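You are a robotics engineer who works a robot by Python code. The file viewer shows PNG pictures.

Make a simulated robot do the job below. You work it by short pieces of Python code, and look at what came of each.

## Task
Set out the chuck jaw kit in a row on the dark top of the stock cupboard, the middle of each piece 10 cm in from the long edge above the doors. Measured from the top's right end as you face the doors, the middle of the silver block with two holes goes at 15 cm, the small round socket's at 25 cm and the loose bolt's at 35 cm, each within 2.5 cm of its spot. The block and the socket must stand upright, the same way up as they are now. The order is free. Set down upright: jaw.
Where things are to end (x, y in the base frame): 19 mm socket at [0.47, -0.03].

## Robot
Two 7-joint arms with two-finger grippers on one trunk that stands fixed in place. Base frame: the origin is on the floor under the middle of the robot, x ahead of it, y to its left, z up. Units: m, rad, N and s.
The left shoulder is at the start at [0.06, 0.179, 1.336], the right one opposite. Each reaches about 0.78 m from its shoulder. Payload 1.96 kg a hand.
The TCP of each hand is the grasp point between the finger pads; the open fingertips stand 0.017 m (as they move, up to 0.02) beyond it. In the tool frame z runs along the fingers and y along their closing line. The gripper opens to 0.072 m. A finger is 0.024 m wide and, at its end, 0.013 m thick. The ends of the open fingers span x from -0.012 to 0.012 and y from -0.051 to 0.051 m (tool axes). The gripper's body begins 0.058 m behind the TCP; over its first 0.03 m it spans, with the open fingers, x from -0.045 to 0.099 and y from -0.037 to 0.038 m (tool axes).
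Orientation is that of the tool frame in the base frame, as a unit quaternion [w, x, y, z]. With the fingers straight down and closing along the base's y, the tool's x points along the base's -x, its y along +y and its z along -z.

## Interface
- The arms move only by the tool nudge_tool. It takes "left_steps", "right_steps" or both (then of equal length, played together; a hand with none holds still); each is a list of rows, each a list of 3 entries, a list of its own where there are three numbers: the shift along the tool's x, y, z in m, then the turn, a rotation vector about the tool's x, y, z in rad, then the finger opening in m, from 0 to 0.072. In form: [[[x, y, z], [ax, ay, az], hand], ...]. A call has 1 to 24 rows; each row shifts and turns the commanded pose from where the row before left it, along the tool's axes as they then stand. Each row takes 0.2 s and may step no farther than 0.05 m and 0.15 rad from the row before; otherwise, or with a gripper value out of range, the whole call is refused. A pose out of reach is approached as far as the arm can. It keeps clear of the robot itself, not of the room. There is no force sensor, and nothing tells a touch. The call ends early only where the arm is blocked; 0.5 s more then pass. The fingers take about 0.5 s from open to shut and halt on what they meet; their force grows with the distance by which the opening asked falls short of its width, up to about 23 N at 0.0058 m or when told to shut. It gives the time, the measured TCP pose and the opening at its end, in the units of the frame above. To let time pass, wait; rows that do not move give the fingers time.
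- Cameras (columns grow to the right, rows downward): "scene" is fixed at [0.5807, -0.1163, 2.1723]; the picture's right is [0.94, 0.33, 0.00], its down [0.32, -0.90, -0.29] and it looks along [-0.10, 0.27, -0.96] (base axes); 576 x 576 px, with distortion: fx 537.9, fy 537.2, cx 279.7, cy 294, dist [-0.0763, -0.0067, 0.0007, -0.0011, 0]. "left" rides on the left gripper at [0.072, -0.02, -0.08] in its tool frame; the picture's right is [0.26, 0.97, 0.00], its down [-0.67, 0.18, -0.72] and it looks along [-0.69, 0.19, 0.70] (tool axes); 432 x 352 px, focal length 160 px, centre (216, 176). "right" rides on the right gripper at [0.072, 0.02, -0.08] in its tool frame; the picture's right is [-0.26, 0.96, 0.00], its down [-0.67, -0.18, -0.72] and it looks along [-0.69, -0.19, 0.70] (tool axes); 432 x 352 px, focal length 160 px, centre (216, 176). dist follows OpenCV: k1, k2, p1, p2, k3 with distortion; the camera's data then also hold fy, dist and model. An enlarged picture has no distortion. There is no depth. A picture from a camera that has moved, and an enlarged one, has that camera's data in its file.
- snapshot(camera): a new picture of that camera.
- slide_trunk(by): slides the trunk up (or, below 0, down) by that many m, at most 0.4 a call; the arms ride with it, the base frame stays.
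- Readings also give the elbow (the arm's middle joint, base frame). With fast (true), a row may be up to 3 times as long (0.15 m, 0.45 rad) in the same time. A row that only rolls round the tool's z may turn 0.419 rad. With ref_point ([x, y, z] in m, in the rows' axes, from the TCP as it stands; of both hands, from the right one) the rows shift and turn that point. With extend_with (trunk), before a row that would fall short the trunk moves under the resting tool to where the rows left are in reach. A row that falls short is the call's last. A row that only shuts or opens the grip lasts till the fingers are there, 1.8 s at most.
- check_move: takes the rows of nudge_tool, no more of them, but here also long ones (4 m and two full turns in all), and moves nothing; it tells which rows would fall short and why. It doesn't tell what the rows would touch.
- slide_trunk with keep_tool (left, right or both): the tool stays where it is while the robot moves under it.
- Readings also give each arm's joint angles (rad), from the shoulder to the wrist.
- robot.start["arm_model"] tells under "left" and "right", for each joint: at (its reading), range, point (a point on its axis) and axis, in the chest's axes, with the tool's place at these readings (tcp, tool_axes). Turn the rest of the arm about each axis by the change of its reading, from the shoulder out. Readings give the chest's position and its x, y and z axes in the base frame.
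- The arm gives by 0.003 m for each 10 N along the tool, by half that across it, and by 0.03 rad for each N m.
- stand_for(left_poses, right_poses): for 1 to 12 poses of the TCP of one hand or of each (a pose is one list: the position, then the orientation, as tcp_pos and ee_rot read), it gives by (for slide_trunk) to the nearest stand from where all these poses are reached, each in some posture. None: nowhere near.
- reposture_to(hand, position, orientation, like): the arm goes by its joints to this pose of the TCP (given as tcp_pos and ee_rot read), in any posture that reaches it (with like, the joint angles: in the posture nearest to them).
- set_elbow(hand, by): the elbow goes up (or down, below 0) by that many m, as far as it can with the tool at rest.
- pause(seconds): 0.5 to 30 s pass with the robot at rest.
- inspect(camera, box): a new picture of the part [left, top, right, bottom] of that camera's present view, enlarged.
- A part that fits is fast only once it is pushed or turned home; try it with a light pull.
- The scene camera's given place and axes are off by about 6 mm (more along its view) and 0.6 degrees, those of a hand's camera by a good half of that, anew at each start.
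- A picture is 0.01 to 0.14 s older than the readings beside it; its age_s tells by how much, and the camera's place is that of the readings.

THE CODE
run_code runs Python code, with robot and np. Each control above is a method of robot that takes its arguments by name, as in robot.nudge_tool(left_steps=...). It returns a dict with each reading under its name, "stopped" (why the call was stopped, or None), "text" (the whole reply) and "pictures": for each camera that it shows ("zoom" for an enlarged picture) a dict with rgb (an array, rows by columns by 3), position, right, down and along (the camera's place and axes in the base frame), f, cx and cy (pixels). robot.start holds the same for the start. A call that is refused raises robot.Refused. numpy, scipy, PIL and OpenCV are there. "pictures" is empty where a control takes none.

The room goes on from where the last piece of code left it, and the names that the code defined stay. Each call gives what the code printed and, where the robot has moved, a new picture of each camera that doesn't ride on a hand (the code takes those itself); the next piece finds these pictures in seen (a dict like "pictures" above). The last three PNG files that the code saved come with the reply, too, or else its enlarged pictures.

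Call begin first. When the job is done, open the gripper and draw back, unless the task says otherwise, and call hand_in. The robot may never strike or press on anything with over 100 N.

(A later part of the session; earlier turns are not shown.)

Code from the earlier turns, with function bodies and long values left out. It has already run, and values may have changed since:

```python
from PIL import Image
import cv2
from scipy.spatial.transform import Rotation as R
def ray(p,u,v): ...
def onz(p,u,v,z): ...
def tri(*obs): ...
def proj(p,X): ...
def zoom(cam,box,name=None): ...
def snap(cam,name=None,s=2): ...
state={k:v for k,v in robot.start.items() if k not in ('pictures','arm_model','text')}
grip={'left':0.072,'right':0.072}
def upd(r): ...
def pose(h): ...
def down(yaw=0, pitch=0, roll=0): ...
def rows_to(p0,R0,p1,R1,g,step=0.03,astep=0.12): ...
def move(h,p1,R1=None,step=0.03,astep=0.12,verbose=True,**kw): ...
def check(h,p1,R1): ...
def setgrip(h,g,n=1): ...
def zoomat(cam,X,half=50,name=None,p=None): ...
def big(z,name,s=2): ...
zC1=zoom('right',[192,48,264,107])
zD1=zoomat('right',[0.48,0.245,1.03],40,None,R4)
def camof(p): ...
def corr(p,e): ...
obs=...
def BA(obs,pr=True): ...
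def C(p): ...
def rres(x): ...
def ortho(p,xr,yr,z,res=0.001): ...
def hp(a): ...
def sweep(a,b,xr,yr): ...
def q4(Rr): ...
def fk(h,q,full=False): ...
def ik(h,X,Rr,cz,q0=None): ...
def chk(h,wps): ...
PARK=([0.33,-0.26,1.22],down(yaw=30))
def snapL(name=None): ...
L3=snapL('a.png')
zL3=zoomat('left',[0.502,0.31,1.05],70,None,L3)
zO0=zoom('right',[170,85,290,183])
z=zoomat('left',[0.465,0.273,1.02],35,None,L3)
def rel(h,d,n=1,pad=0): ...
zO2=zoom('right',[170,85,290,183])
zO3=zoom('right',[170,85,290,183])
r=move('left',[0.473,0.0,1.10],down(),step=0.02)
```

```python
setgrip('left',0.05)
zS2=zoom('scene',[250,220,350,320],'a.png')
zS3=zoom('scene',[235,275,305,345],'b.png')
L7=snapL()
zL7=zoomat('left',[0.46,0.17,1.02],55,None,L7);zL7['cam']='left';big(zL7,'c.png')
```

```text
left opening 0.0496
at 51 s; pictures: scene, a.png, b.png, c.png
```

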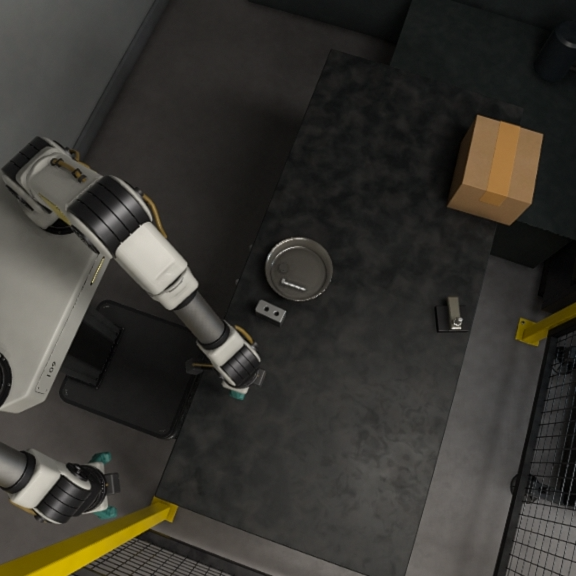

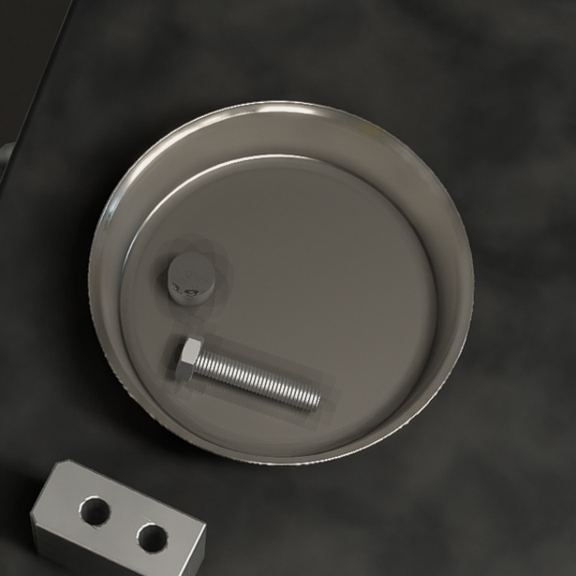

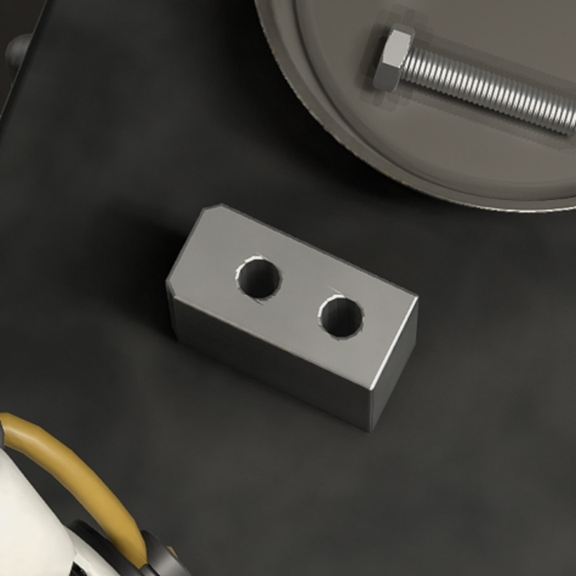

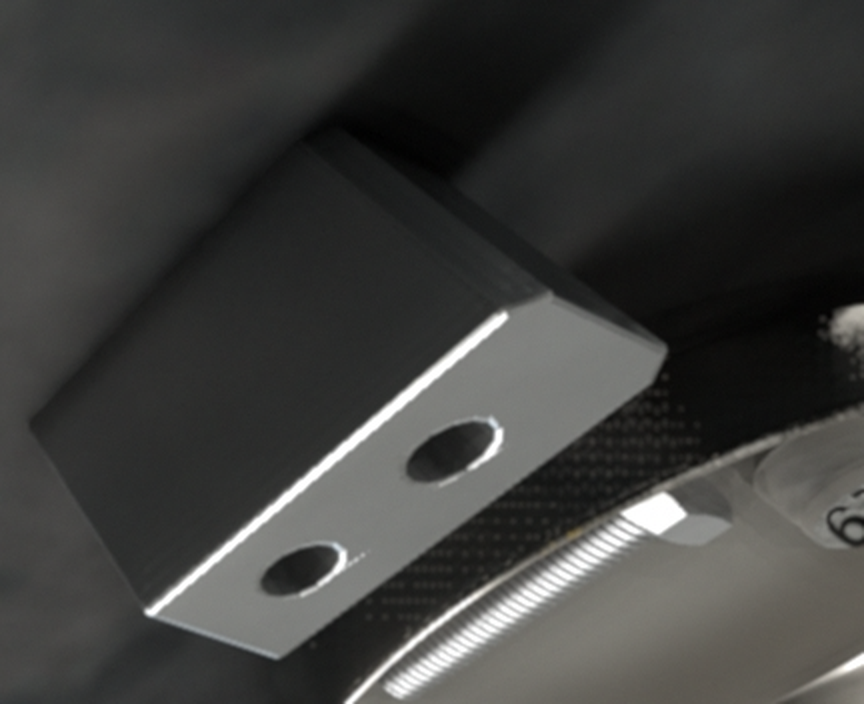

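```python
obs['K1']=[(zS3,372,389),(zL7,73.5,306.5)]
obs['K2']=[(zS3,418,296),(zL7,139,329.5)]
obs['K3']=[(zS3,175,297),(zL7,253.5,157)]
obs['KH1']=[(zS3,259,277),(zL7,227,225)]
obs['KH2']=[(zS3,341,317),(zL7,152,284.5)]
obs['KB']=[(zS3,370,433),(zL7,15,213)]
obs['H1']+=[(zL3,222,153)];obs['H2']+=[(zL3,193,231.5)];obs['J1']+=[(zL3,124.5,261.5)];obs['J2']+=[(zL3,233,278)]
E,P=BA(obs)
d=P['K1']-P['K3'];print(np.degrees(np.arctan2(d[1],d[0])))
d=P['KH2']-P['KH1'];print(np.degrees(np.arctan2(d[1],d[0])))
```

```text
{'scene': array([ 0.0021, -0.001 ,  0.0074, -0.0013,  0.0091,  0.0003]), 'right': array([-0.0044, -0.002 , -0.0009,  0.004 ,  0.0021,  0.0069]), 'left': array([ 0.0021,  0.0039, -0.0018,  0.0029,  0.0013,  0.0043])} 14.517694865413278
J1 [0.5316 0.296  1.0588] [0.1 0.8 0.7 0.5 0.4 0.4 0.6 0.3]
J2 [0.5315 0.3237 1.059 ] [0.3 0.7 0.6 0.2 0.5 0.8 0.5]
J3 [0.4739 0.2958 1.059 ] [0.2 0.5 0.3 0.3]
H1 [0.4915 0.3098 1.0595] [0.2 0.3 0.3 0.2 0.5 0.7 0.7]
H2 [0.5154 0.3095 1.0596] [0.2 0.3 0.3 0.1 0.4 0.7 0.4]
B1 [0.5314 0.2964 1.009 ] [0.2 0.5 0.3 0.4]
B3 [0.4732 0.2957 1.01  ] [0.6 0.2 0.4]
ST [0.4652 0.273  1.0221] [0.5 0.9 0.9 1.4 2.8]
BT [0.5288 0.2424 1.0143] [0.2 0.4 0.2]
BH [0.4734 0.2367 1.0268] [0.2 0.2]
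C1 [ 0.3759 -0.279   0.9927] [0.  0.3 0.3]
C2 [0.3778 0.9214 0.9874] [0.4 0.4]
K1 [0.5028 0.1456 1.0449] [0.2 0.2]
K2 [0.5059 0.1732 1.0455] [0.1 0.1]
K3 [0.4458 0.1519 1.0453] [0.1 0.1]
KH1 [0.4648 0.1643 1.0452] [0.1 0.1]
KH2 [0.4886 0.1612 1.0455] [0.2 0.2]
KB [0.5027 0.1453 0.9963] [0.3 0.3]
-6.287152219314351
-7.4021523884732225
at 51 s; pictures: none, as the robot has not moved
```

```python
ZT=0.9955
r=move('left',[0.473,0.05,1.11],down(yaw=-80),step=0.02)
setgrip('left',0.029)
print(chk('right',[([0.42,-0.15,1.15],down(yaw=65,pitch=-30)),([0.46,-0.08,1.10],down(yaw=85,pitch=-50))]))
r=move('right',[0.42,-0.15,1.15],down(yaw=65,pitch=-30))
r=move('right',[0.46,-0.08,1.11],down(yaw=85,pitch=-50))
print(state['right_elbow'])
R9=snap('right','a.png')
zF=zoomat('right',pose('left')[0]+[0,0,0.02],45,None,R9);big(zF,'b.png')
```

```text
left at [0.4717 0.0521 1.1062] err mm [-1.3  2.1 -3.8] rot err [-0.1  0.2 -0.2] open 0.0496 t 54.2
left opening 0.0295
every row is in reach
right at [ 0.4221 -0.1493  1.1512] err mm [2.1 0.7 1.2] rot err [ 0.4  0.  -0. ] open 0.0721 t 57.6
right at [ 0.4599 -0.0793  1.1097] err mm [-0.1  0.7 -0.3] rot err [ 0.2 -0.1  0.1] open 0.0721 t 59.2
[0.2739, -0.2927, 1.4887]
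at 59 s; pictures: scene, a.png, b.png
```

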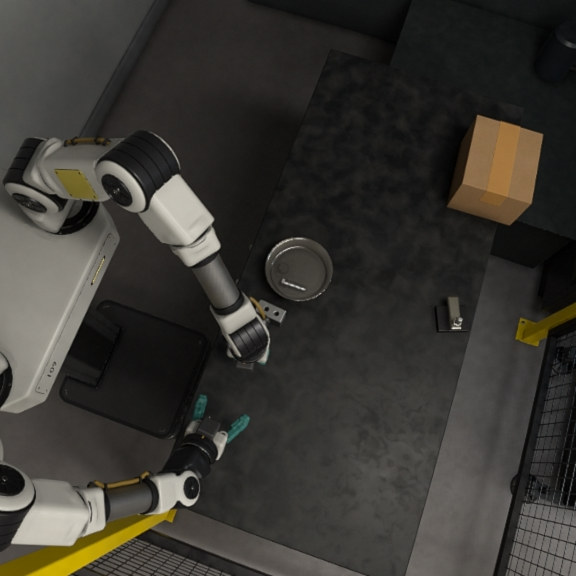

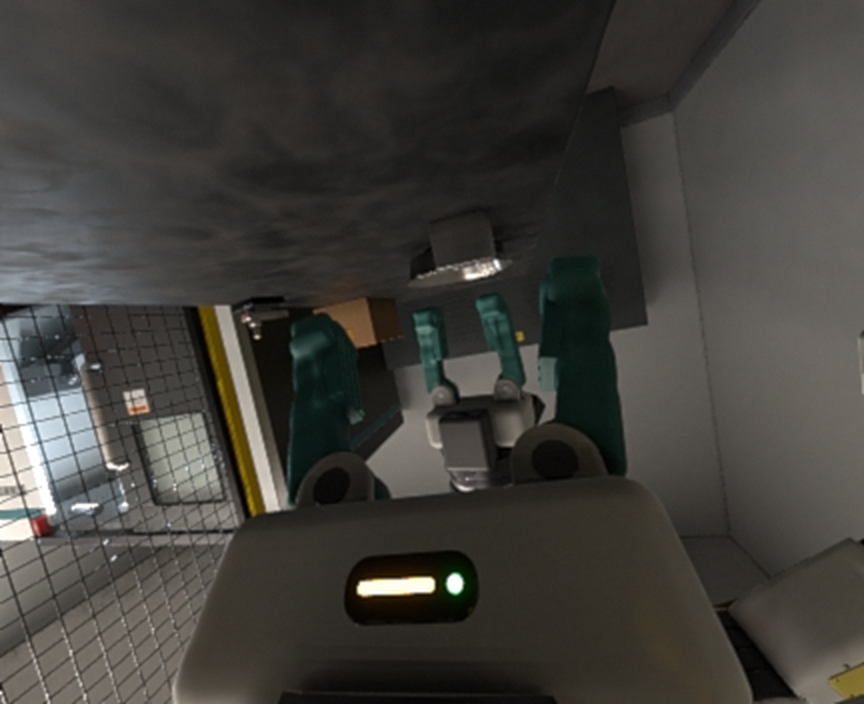

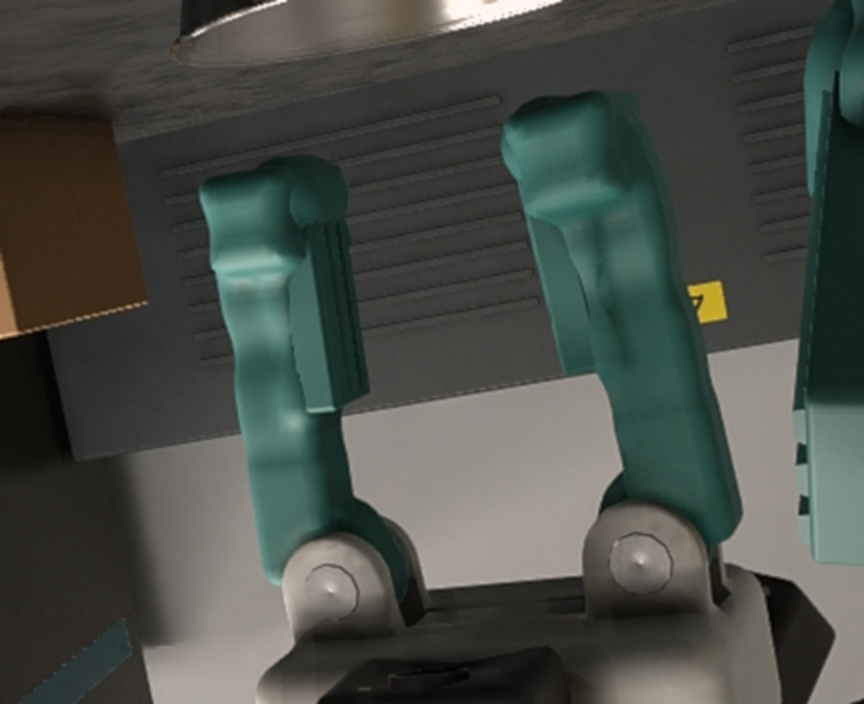

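```python
pL,RL=pose('left')
def ontool(p,u,v,x):
    o,d=ray(C(p),u,v);o=RL.inv().apply(o-pL);d=RL.inv().apply(d);return (o+d*(x-o[0])/d[0])*1000
for n,u,v,x in [('tipA outer',200,190,-.012),('tipA top',245,172,-.012),('tipA inner',292,200,-.012),('tipA inner low',305,255,-.012),('padA base',333,411,-.008),('padA tip',305,228,-.008),('A outer mid',237,370,-.008),('A outer base',265,575,-.008),('pivotA',332,590,-.012),
 ('tipB inner',503,140,-.012),('tipB top',555,100,-.012),('tipB outer',610,100,-.012),('padB base',565,374,-.008),('padB tip',528,218,-.008),('B outer mid',700,350,-.004),('B outer base',740,520,-.006),('pivotB',640,563,-.012)]:
    print(n,np.round(ontool(zF,u/2,v/2,x),1))
im=[]
q=C(zF)
ys=np.arange(-0.06,0.06,0.0002);zs=np.arange(-0.07,0.03,0.0002)
Y,Z=np.meshgrid(ys,zs);W=RL.apply(np.stack([np.full(Y.size,-0.01),Y.ravel(),Z.ravel()],1))+pL-q['position']
w=W@q['along'];o=cv2.remap(q['rgb'],(W@q['right']/w*q['f']+q['cx']).reshape(Y.shape).astype('f4'),(W@q['down']/w*q['f']+q['cy']).reshape(Y.shape).astype('f4'),cv2.INTER_LINEAR).copy()
for k in range(0,600,50): cv2.line(o,(k,0),(k,499),(255,255,0) if k==300 else (120,120,0),1)
for k in range(0,500,50): cv2.line(o,(0,k),(599,k),(255,255,0) if k==350 else (120,120,0),1)
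Image.fromarray(o).resize((900,750)).save('a.png')
```

```text
tipA outer [-12.   32.2  16.3]
tipA top [-12.   23.9  17.4]
tipA inner [-12.   17.1  11.6]
tipA inner low [-12.   16.8   3. ]
padA base [ -8.   19.2 -22.1]
padA tip [-8.  17.6  7.1]
A outer mid [ -8.   34.4 -13.1]
A outer base [ -8.   37.1 -47.2]
pivotA [-12.   23.8 -49.8]
tipB inner [-12.  -17.3  13.5]
tipB top [-12.  -25.8  17.4]
tipB outer [-12.  -33.4  15.7]
padB base [ -8.  -18.7 -21.9]
padB tip [ -8.  -17.7   1.8]
B outer mid [ -4.  -37.9 -21.9]
B outer base [ -6.  -39.5 -47. ]
pivotB [-12.  -25.4 -50.4]
at 59 s; pictures: a.png
```

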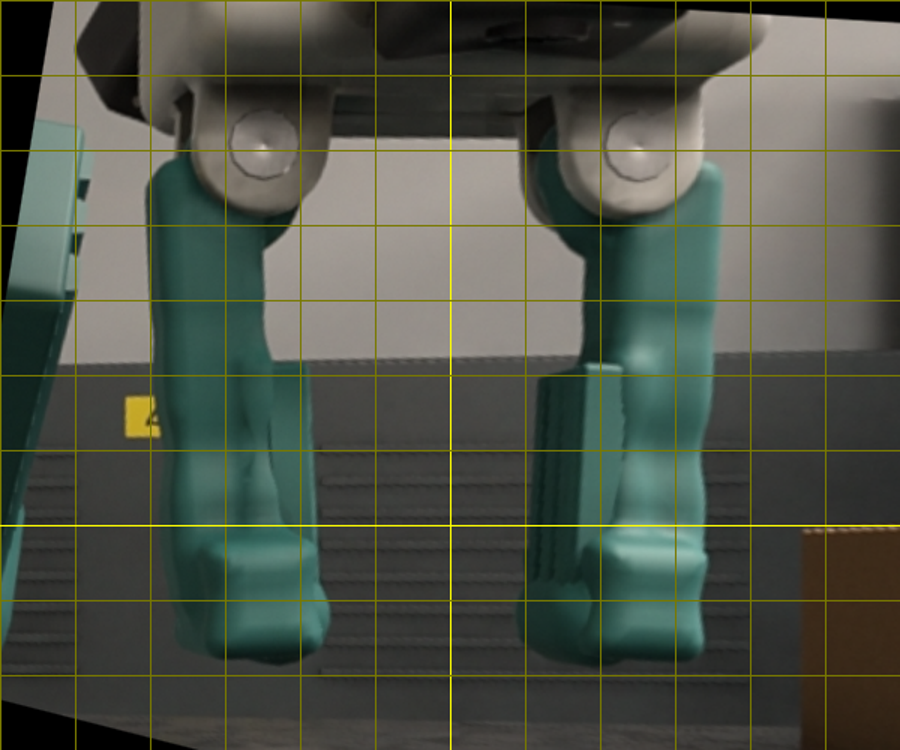

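```python
def fine(h,X,tol=0.0008,n=3,axes=(1,1,1)):
    for i in range(n):
        e=(np.array(X)-pose(h)[0])*np.array(axes)
        if np.abs(e).max()<tol: break
        rel(h,e*0.8,1,1)
grip['left']=0.038
RJ=down(yaw=-6.7)
r=move('left',[0.474,0.161,1.10],RJ,step=0.02)
r=move('left',[0.474,0.162,1.072],RJ,step=0.007)
fine('left',[0.474,0.162,1.072])
L8=snapL()
zL8=zoomat('left',[0.474,0.163,1.045],65,None,L8);zL8['cam']='left';big(zL8,'a.png')
for n in ('K1','K2','K3','KH1','KH2'): print(n,proj(C(zL8),P[n])*2)
```

```text
left at [0.4733 0.1601 1.1   ] err mm [-0.7 -0.9  0. ] rot err [0.  0.  0.4] open 0.0386 t 62.4
left at [0.4766 0.1613 1.0735] err mm [ 2.6 -0.7  1.5] rot err [ 0.   0.1 -0.2] open 0.0386 t 63.9
left at [0.4726 0.1616 1.0722] moved [-4.   0.3 -1.3] open 0.0386 q [-0.001, 0.06, 0.998, 0.0]
left at [0.4753 0.1629 1.0729] moved [2.7 1.3 0.7] open 0.0386 q [-0.001, 0.06, 0.998, 0.0]
left at [0.4731 0.161  1.0724] moved [-2.2 -1.9 -0.5] open 0.0386 q [-0.001, 0.059, 0.998, 0.0]
K1 [261.6145 489.5807]
K2 [451.5785 527.95  ]
K3 [344.4298  89.7284]
KH1 [435.1356 267.5527]
KH2 [384.1121 425.7483]
at 66 s; pictures: scene, a.png
```

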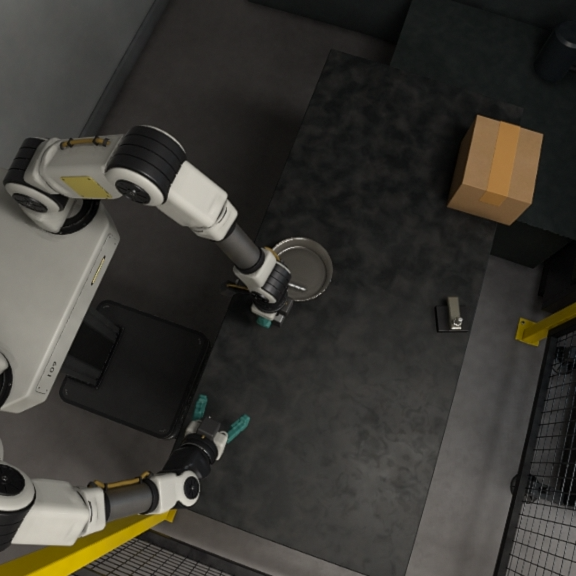

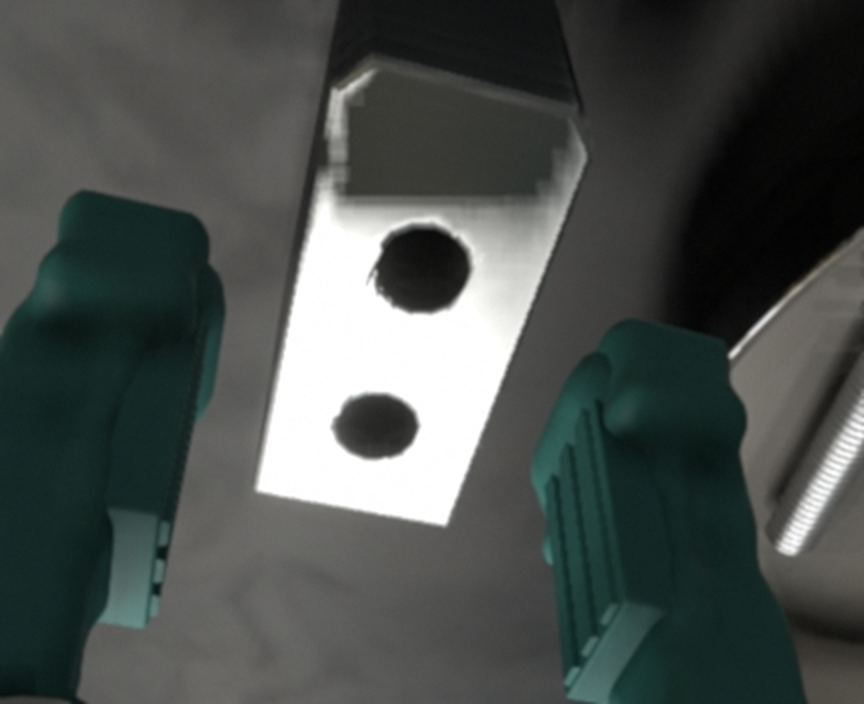

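```python
rel('left',[0.0003,0,-0.018],4,1)
p=pose('left')[0]
rel('left',[(0.474-p[0])*0.5,(0.1612-p[1])*0.5,1.033-p[2]],5,1)
setgrip('left',0.0);setgrip('left',0.0)
print(pose('left')[0]); zgrip=pose('left')[0][2]
BOXJ=[165,120,265,215]
def jl():
    z=zoom('left',BOXJ);z['cam']='left';return z
g0=jl();o0=zoomat('right',[0.474,0.15,1.02],30)
rel('left',[0,0,0.004],4,1)
g1=jl();o1=zoomat('right',[0.474,0.15,1.02],30)
upd(robot.pause(seconds=5));print(state['left_opening'],state['left_tcp_pos'])
g2=jl();o2=zoomat('right',[0.474,0.15,1.02],30)
Image.fromarray(np.hstack([g['rgb'] for g in (g0,g1,g2)])).save('a.png')
Image.fromarray(np.hstack([g['rgb'] for g in (o0,o1,o2)])).save('b.png')
```

```text
left at [0.473  0.161  1.0532] moved [ -0.1   0.  -19.2] open 0.0386 q [-0.001, 0.06, 0.998, 0.001]
left at [0.4732 0.161  1.0336] moved [  0.2   0.  -19.6] open 0.0386 q [-0.001, 0.06, 0.998, 0.001]
left opening 0.0292
left opening 0.0292
[0.4729 0.161  1.0336]
left at [0.474  0.162  1.0347] moved [1.1 1.  1.1] open 0.0292 q [-0.002, 0.06, 0.998, 0.001]
0.0292 [0.4743, 0.1616, 1.0349]
at 76 s; pictures: scene, a.png, b.png
```

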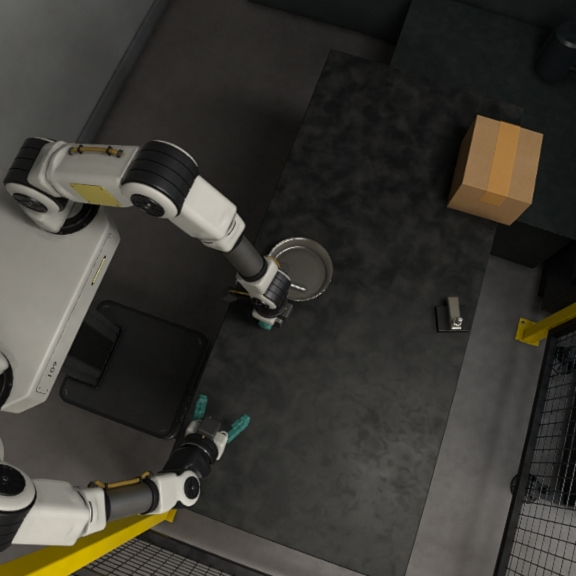

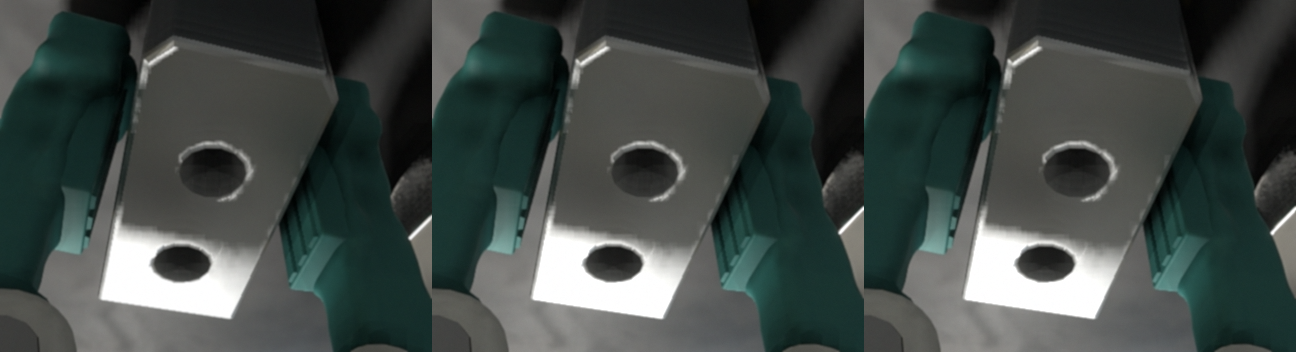

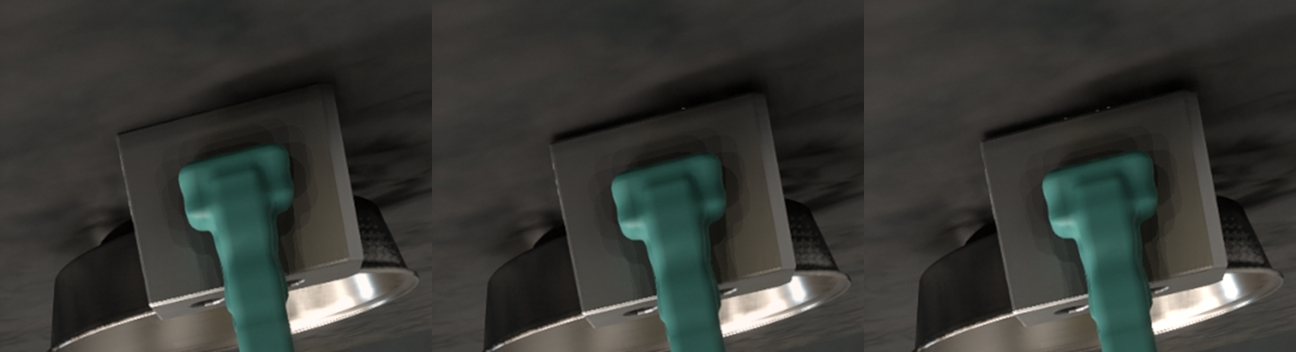

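```python
r=move('right',[0.42,-0.15,1.15],down(yaw=65,pitch=-30))
r=move('right',*PARK)
g3=jl()
rel('left',[0,0,0.004],4,1)
def smooth(h,d,n,rot=0.0):
    # eased relative move (base axes), rot = yaw in deg about base z
    p0,R0=pose(h);s=0.5-0.5*np.cos(np.linspace(0,np.pi,n+1));ds=np.diff(s);rows=[];Rc=R0
    for k in ds:
        rv=Rc.inv().apply([0,0,np.radians(rot)*k])
        rows.append([Rc.inv().apply(np.array(d,float)*k).tolist(),rv.tolist(),float(grip[h])]);Rc=Rc*R.from_rotvec(rv)
    r=upd(robot.nudge_tool(**{h+'_steps':rows}));p,Rr=pose(h)
    print(h,'at',p,'moved',np.round((p-p0)*1000,1),'open',state[h+'_opening'],'q',state[h+'_ee_rot']);return r
smooth('left',[0,-0.06,0],20)
g4=jl()
Image.fromarray(np.hstack([g['rgb'] for g in (g0,g3,g4)])).save('a.png')
```

```text
right at [ 0.4217 -0.1492  1.1499] err mm [ 1.7  0.8 -0.1] rot err [ 0.1 -0.  -0.1] open 0.0721 t 77.9
right at [ 0.3294 -0.2614  1.2217] err mm [-0.6 -1.4  1.7] rot err [-0.4  0.   0.3] open 0.0721 t 79.9
left at [0.4745 0.162  1.0373] moved [0.1 0.3 2.5] open 0.0292 q [-0.002, 0.06, 0.998, 0.001]
left at [0.474  0.1012 1.0411] moved [ -0.5 -60.8   3.8] open 0.0292 q [-0.003, 0.06, 0.998, 0.0]
at 85 s; pictures: scene, a.png
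```

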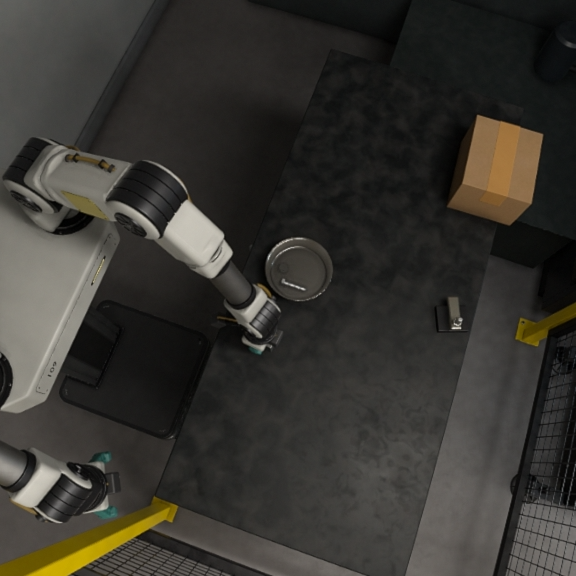

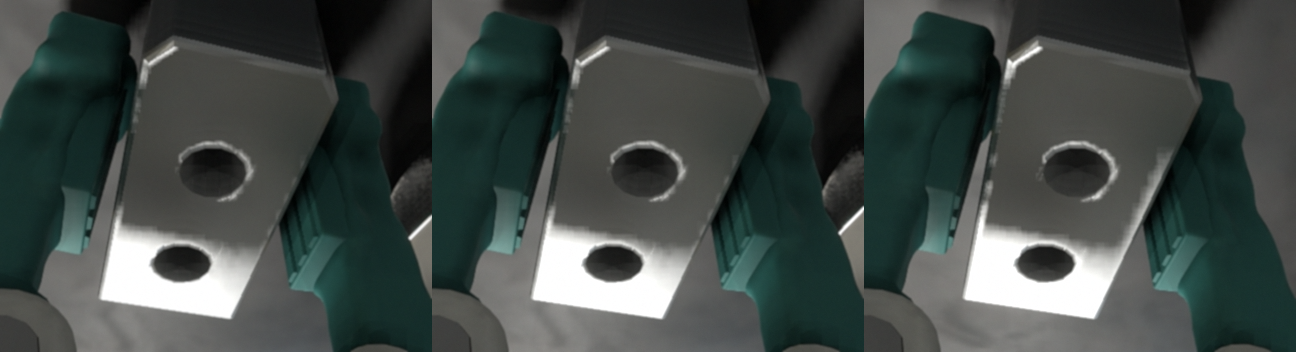

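```python
def seat(g):
    a=cv2.cvtColor(g0['rgb'],cv2.COLOR_RGB2GRAY);b=cv2.cvtColor(g['rgb'],cv2.COLOR_RGB2GRAY)
    m=cv2.matchTemplate(b,a[130:300,130:260],cv2.TM_CCOEFF_NORMED);_,mx,_,loc=cv2.minMaxLoc(m);return loc[0]-130,loc[1]-130,round(mx,2)
gs=[]
for y in (0.025,-0.052,-0.129):
    p=pose('left')[0]
    smooth('left',[(0.473-p[0])*0.6,y-p[1],(1.0405-p[2])*0.5],24,rot=2.25)
    g=jl();gs.append(g);s=seat(g);print(s)
    if abs(s[1])>8 or state['left_opening']<0.025: break
Image.fromarray(np.hstack([g['rgb'] for g in gs])).save('a.png')
print(state['left_joint angles'])
```

```text
left at [0.4737 0.0244 1.041 ] moved [ -0.3 -76.8  -0.1] open 0.0292 q [-0.001, 0.042, 0.999, 0.0]
(0, 0, 0.99)
left at [ 0.4749 -0.0511  1.0412] moved [  1.2 -75.5   0.2] open 0.0292 q [-0.002, 0.02, 1.0, -0.001]
(0, 0, 0.97)
left at [ 0.473  -0.1292  1.0414] moved [ -1.9 -78.1   0.2] open 0.0292 q [0.0, 0.001, 1.0, -0.001]
(0, 0, 0.96)
[-0.621, 1.216, 0.033, 1.138, -0.045, 0.785, 0.663]
at 101 s; pictures: scene, a.png
```

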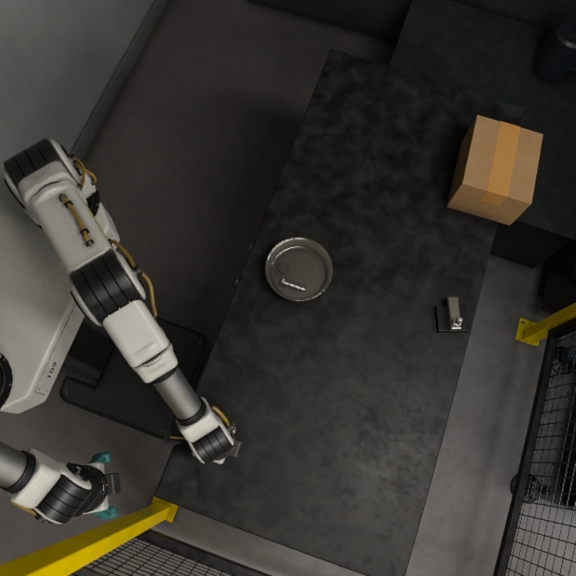

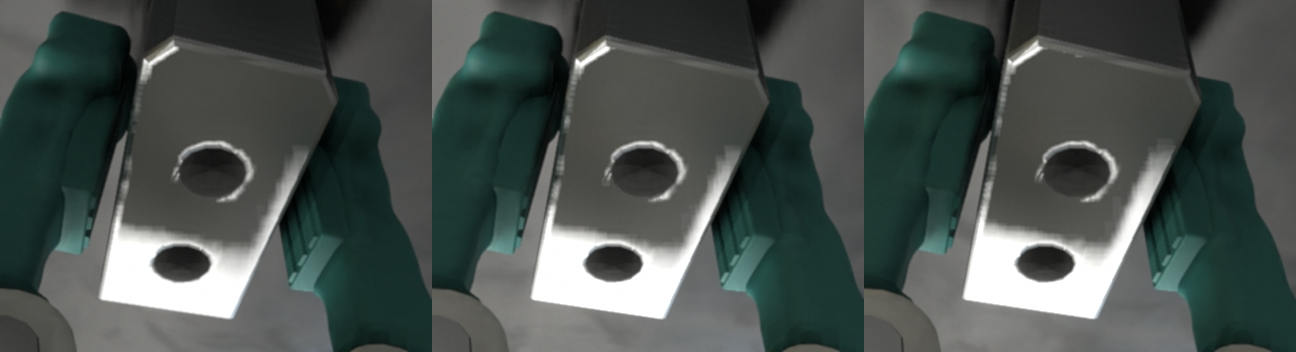

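```python
smooth('left',[0,0,-0.006],8);print(seat(jl()))
for i in range(3):
    rel('left',[0,0,-0.0015],2,1);g=jl();print(seat(g))
    if pose('left')[0][2]<1.0332: break
big(g,'a.png')
```

```text
left at [ 0.4713 -0.1302  1.0341] moved [-1.7 -1.  -7.3] open 0.0292 q [0.0, 0.001, 1.0, -0.001]
(0, 0, 0.96)
left at [ 0.473  -0.1296  1.0329] moved [ 1.7  0.6 -1.2] open 0.0292 q [0.0, 0.001, 1.0, -0.001]
(0, 0, 0.97)
at 103 s; pictures: scene, a.png
```

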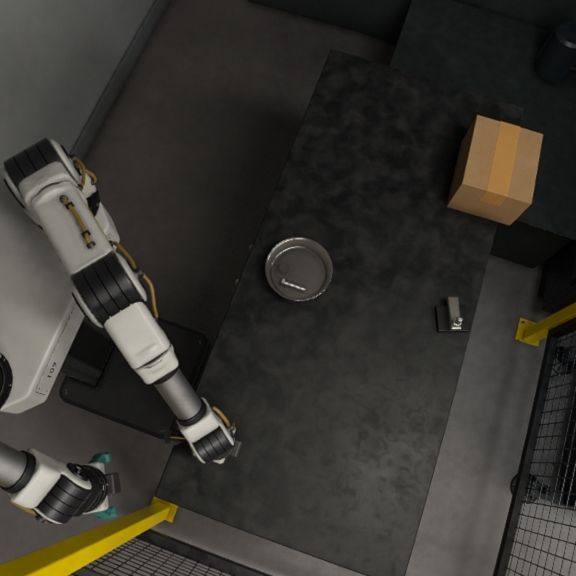

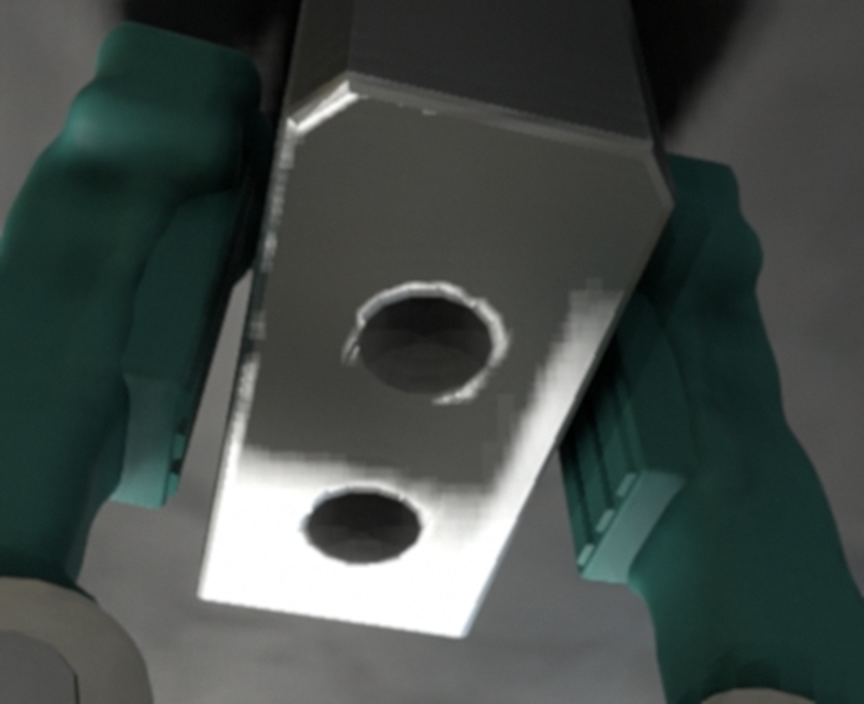

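```python
rel('left',[0,0,-0.002],2,1);ga=jl();print(seat(ga))
setgrip('left',0.036);setgrip('left',0.048);gb=jl();print(seat(gb))
r=smooth('left',[0,0,0.065],10)
L9=snapL('b.png')
Image.fromarray(np.hstack([g['rgb'] for g in (ga,gb)])).save('a.png')
```

```text
left at [ 0.4731 -0.1301  1.0324] moved [ 0.1 -0.5 -0.5] open 0.0292 q [0.0, 0.001, 1.0, -0.002]
(0, 0, 0.97)
left opening 0.0365
left opening 0.0481
(0, 12, 0.96)
left at [ 0.473  -0.1285  1.0953] moved [ 1.8  1.  64.5] open 0.0481 q [-0.002, 0.002, 1.0, -0.001]
at 108 s; pictures: scene, b.png, a.png
```

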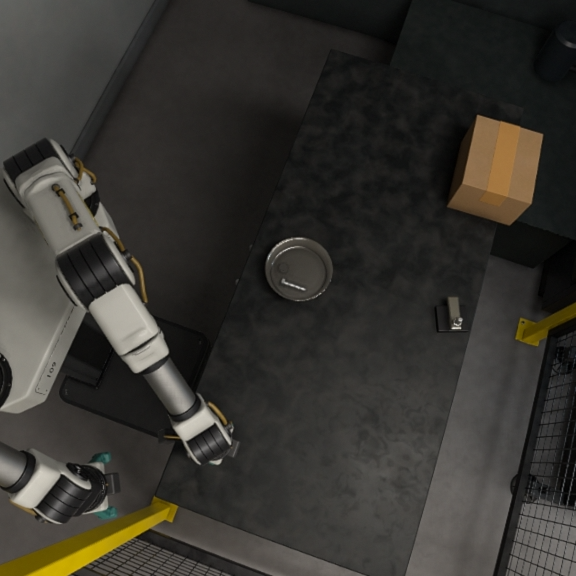

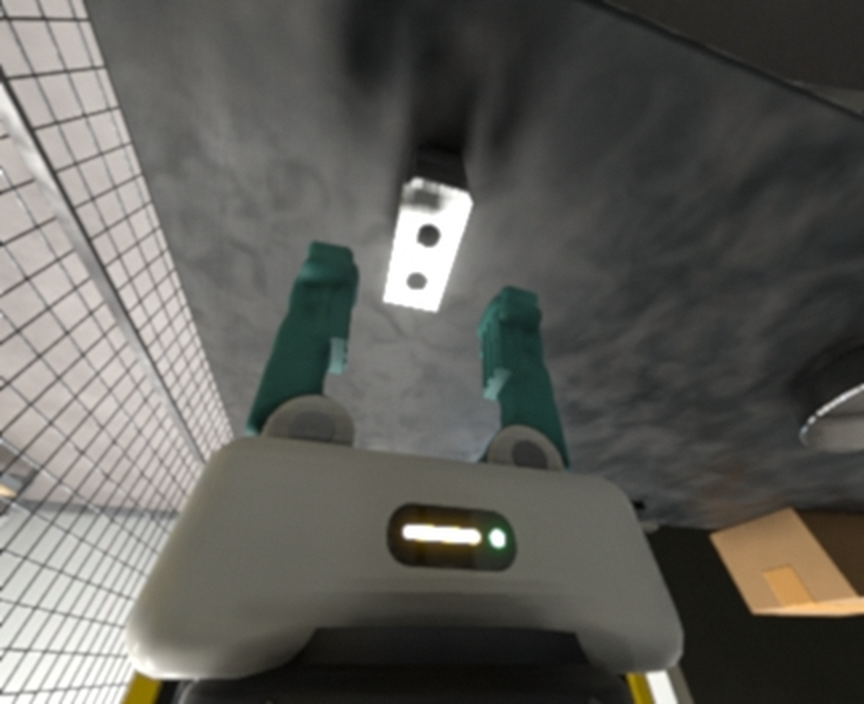

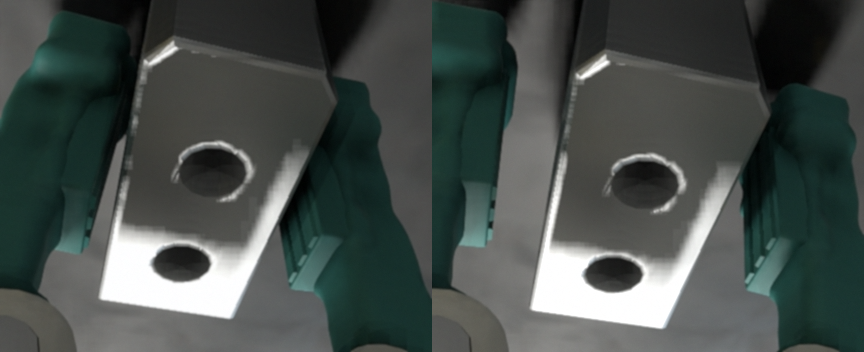

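```python
grip['left']=0.021
r=move('left',[0.475,-0.05,1.12],down(),step=0.02)
r=move('left',[0.497,0.2432,1.11],down(),step=0.025)
r=move('left',[0.497,0.2432,1.065],down(),step=0.01)
L10=snapL('a.png')
zL10=zoomat('left',[0.497,0.245,1.025],60,None,L10);zL10['cam']='left';big(zL10,'b.png')
for n in ('BT','BH','ST'): print(n,proj(C(zL10),P[n])*2)
zS4=zoom('scene',[175,400,255,480],'c.png')
```

```text
left at [ 0.4742 -0.0506  1.1222] err mm [-0.8 -0.6  2.2] rot err [ 0.  -0.3  0.3] open 0.0214 t 109.3
left at [0.4975 0.2419 1.1094] err mm [ 0.5 -1.3 -0.6] rot err [-0.2  0.1 -0.2] open 0.0214 t 112.9
left at [0.4964 0.2458 1.0658] err mm [-0.6  2.6  0.8] rot err [ 0.5  0.  -0.2] open 0.0214 t 114.4
BT [347.5952 474.0236]
BH [392.6513 128.9417]
ST [735.308  122.4907]
at 114 s; pictures: scene, a.png, b.png, c.png
```

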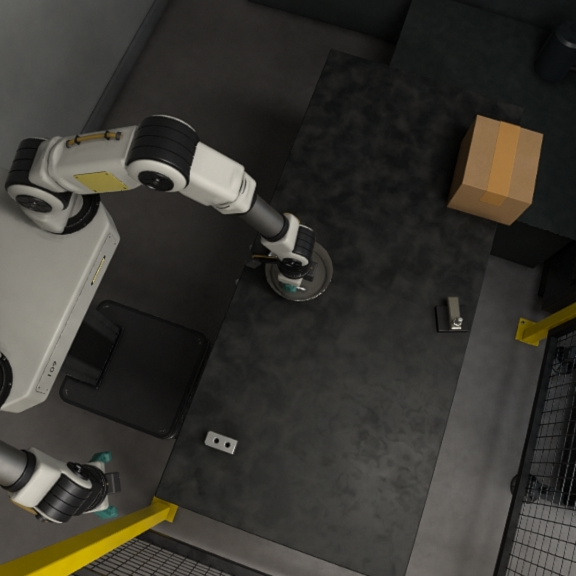

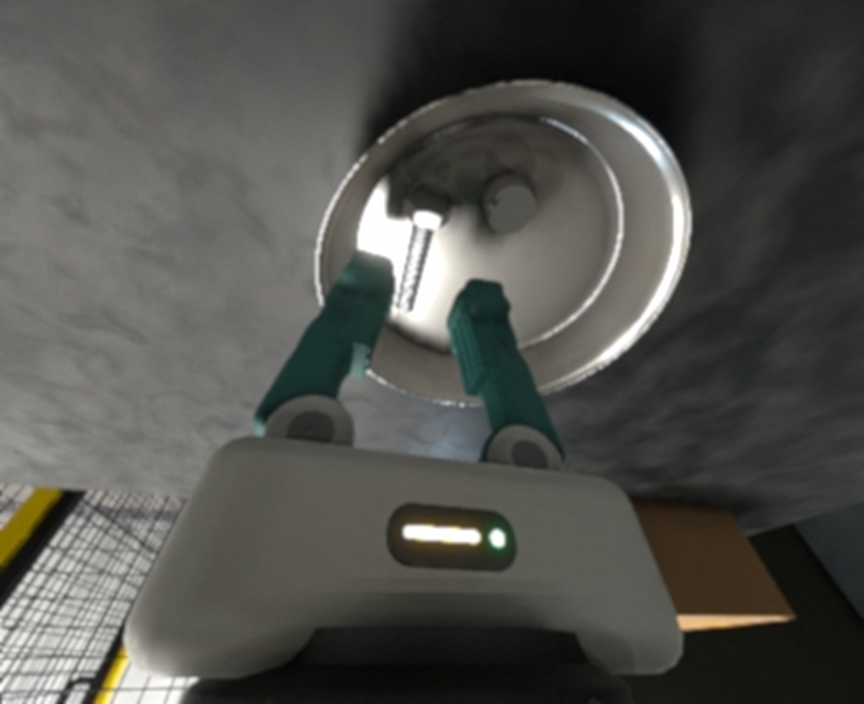

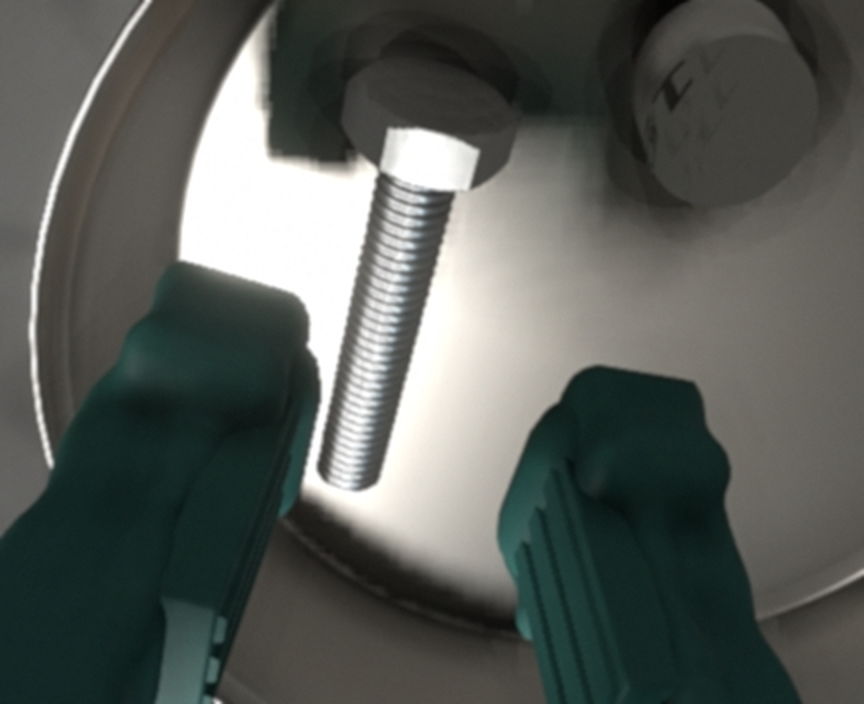

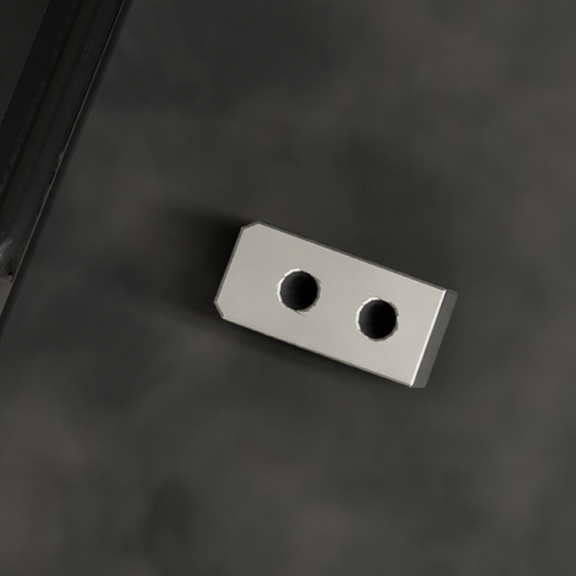

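```python
setgrip('left',0.018)
p=pose('left')[0]
smooth('left',[(0.498-p[0])*0.7,(0.2440-p[1])*0.7,-0.020],8)
p=pose('left')[0]
smooth('left',[(0.498-p[0])*0.5,(0.2440-p[1])*0.5,1.034-p[2]],6)
L11=snapL()
zL11=zoomat('left',[0.497,0.243,1.02],60,None,L11);zL11['cam']='left';big(zL11,'a.png')
```

```text
left opening 0.0186
left at [0.4999 0.2427 1.0463] moved [  3.4  -3.3 -19.3] open 0.0186 q [-0.001, -0.003, 1.0, 0.004]
left at [0.4967 0.2427 1.0338] moved [ -3.2   0.  -12.5] open 0.0186 q [-0.001, -0.003, 1.0, 0.004]
at 119 s; pictures: scene, a.png
```

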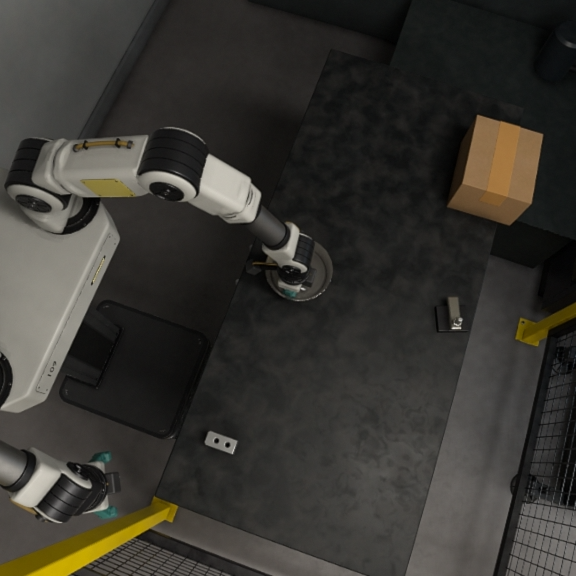

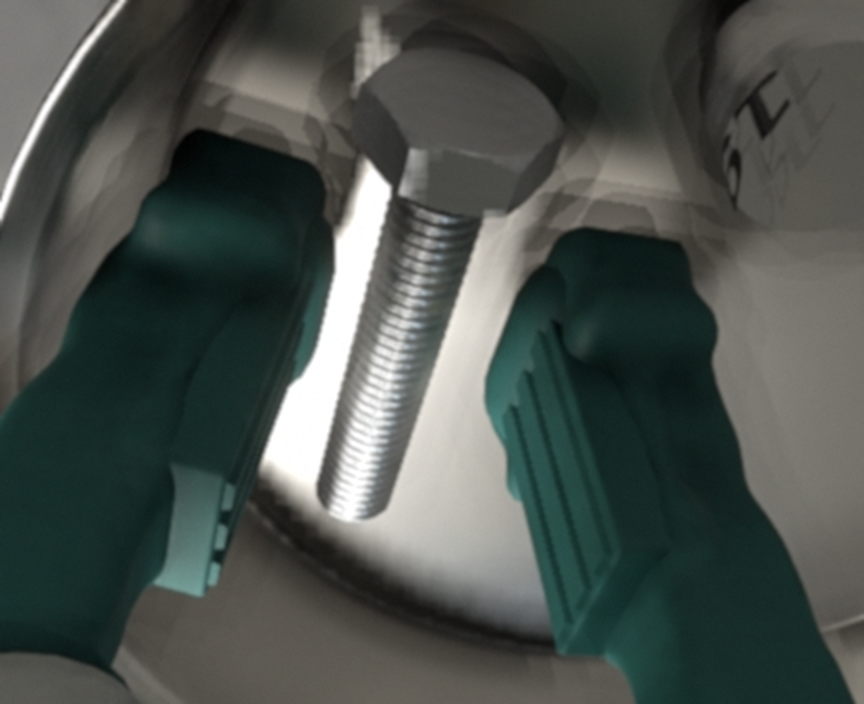

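```python
rel('left',[0.0005,0.0003,-0.004],4,1)
setgrip('left',0.0);setgrip('left',0.0)
print(pose('left')[0]); zgripB=pose('left')[0][2]
BOXJ=[150,85,270,183]
b0=jl()
smooth('left',[0,0.002,0.012],8)
b1=jl()
Image.fromarray(np.hstack([g['rgb'] for g in (b0,b1)])).save('a.png')
L12=snapL('b.png')
```

```text
left at [0.4966 0.2434 1.0303] moved [-0.1  0.7 -3.5] open 0.0186 q [-0.001, -0.003, 1.0, 0.004]
left opening 0.0097
left opening 0.0097
[0.4966 0.2432 1.0298]
left at [0.4969 0.2455 1.0417] moved [ 0.3  2.3 11.9] open 0.0097 q [-0.001, -0.003, 1.0, 0.004]
at 122 s; pictures: scene, a.png, b.png
```

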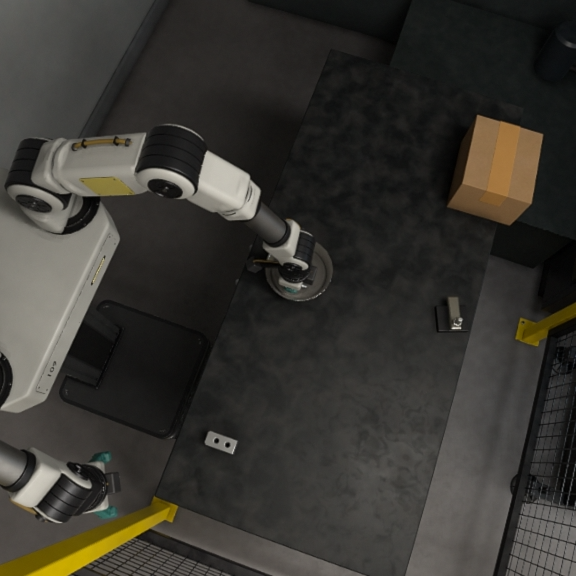

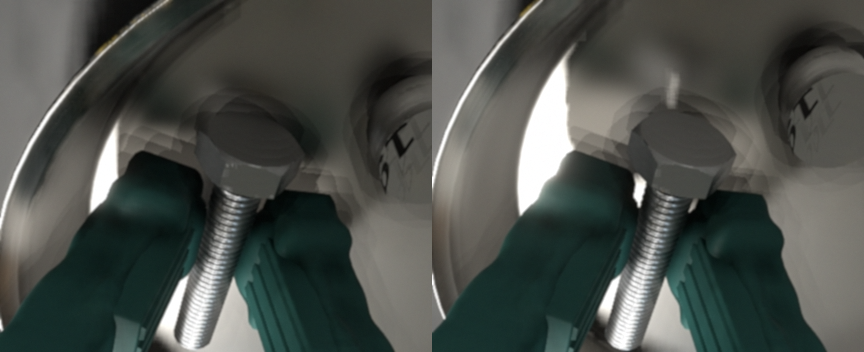

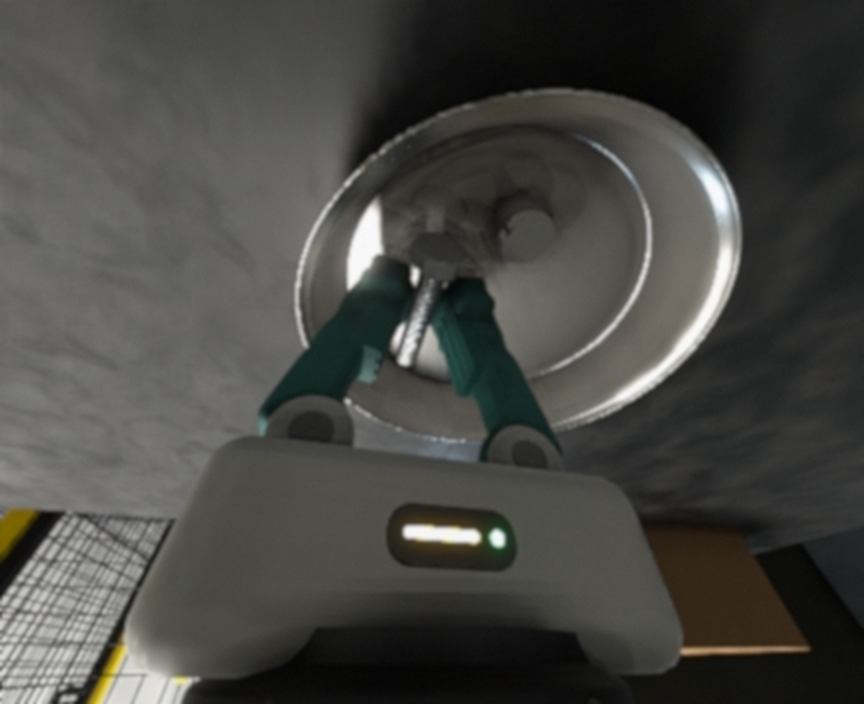

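```python
smooth('left',[0,0,0.028],12)
smooth('left',[-0.015,-0.10,0],24)
b2=jl()
p=pose('left')[0]
smooth('left',[0.470-p[0],0.071-p[1],1.028-p[2]],24)
b3=jl()
Image.fromarray(np.hstack([g['rgb'] for g in (b1,b2,b3)])).save('a.png')
```

```text
left at [0.4979 0.2458 1.0687] moved [ 1.   0.3 27. ] open 0.0097 q [-0.001, -0.003, 1.0, 0.004]
left at [0.481  0.147  1.0695] moved [-16.9 -98.8   0.8] open 0.0097 q [-0.001, -0.003, 1.0, 0.004]
left at [0.4704 0.069  1.0281] moved [-10.6 -78.  -41.4] open 0.0097 q [-0.001, -0.003, 1.0, 0.004]
at 135 s; pictures: scene, a.png
```

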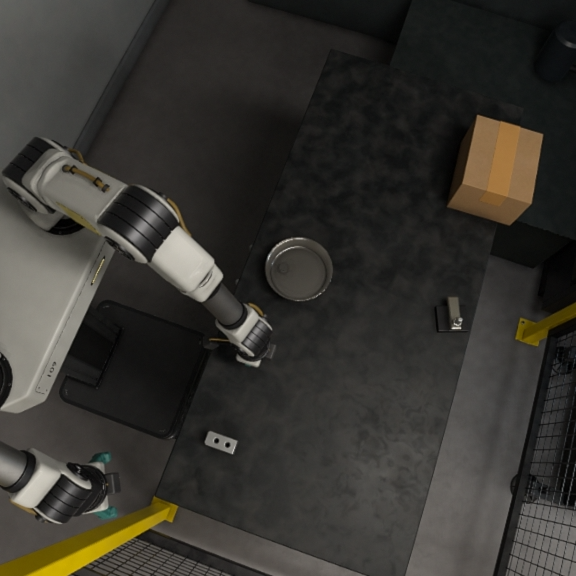

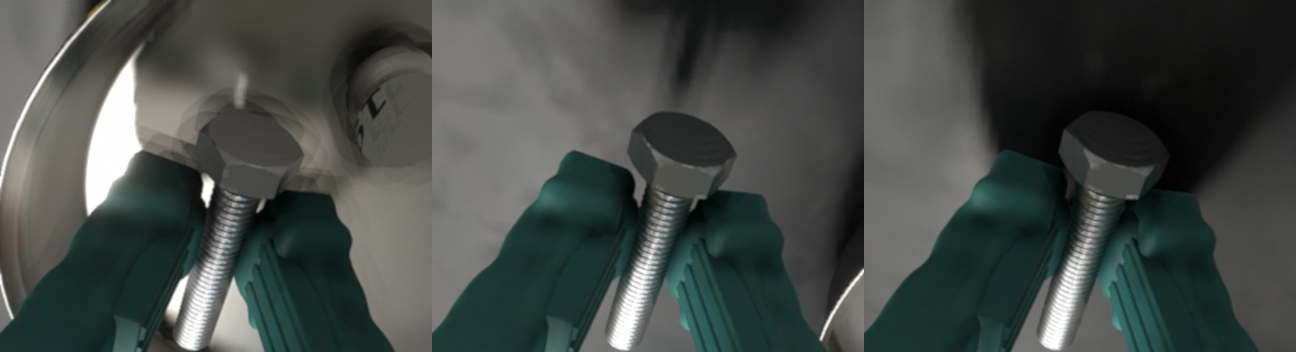

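```python
smooth('left',[0,0.001,-0.008],8)
for i in range(4):
    z=pose('left')[0][2]
    if z<1.0162: break
    rel('left',[0,0,-min(0.002,z-1.0153)],2,1)
b4=jl()
setgrip('left',0.016);setgrip('left',0.026)
b5=jl()
smooth('left',[0,0,0.06],10)
b6=jl()
Image.fromarray(np.hstack([g['rgb'] for g in (b4,b5,b6)])).save('a.png')
```

```text
left at [0.4707 0.0704 1.0192] moved [ 0.3  1.4 -8.9] open 0.0097 q [-0.001, -0.003, 1.0, 0.004]
left at [0.4705 0.0705 1.0165] moved [-0.2  0.1 -2.7] open 0.0097 q [-0.001, -0.003, 1.0, 0.004]
left at [0.4706 0.0691 1.017 ] moved [ 0.1 -1.4  0.5] open 0.0097 q [-0.001, -0.003, 1.0, 0.004]
left at [0.4705 0.0691 1.017 ] moved [-0.1  0.   0. ] open 0.0097 q [-0.001, -0.003, 1.0, 0.004]
left at [0.4705 0.0691 1.0169] moved [ 0.   0.  -0.1] open 0.0097 q [-0.001, -0.003, 1.0, 0.004]
left opening 0.0156
left opening 0.0236
left at [0.4708 0.071  1.0737] moved [ 1.3 -1.1 56.3] open 0.0256 q [-0.001, -0.003, 1.0, 0.003]
at 144 s; pictures: scene, a.png
```

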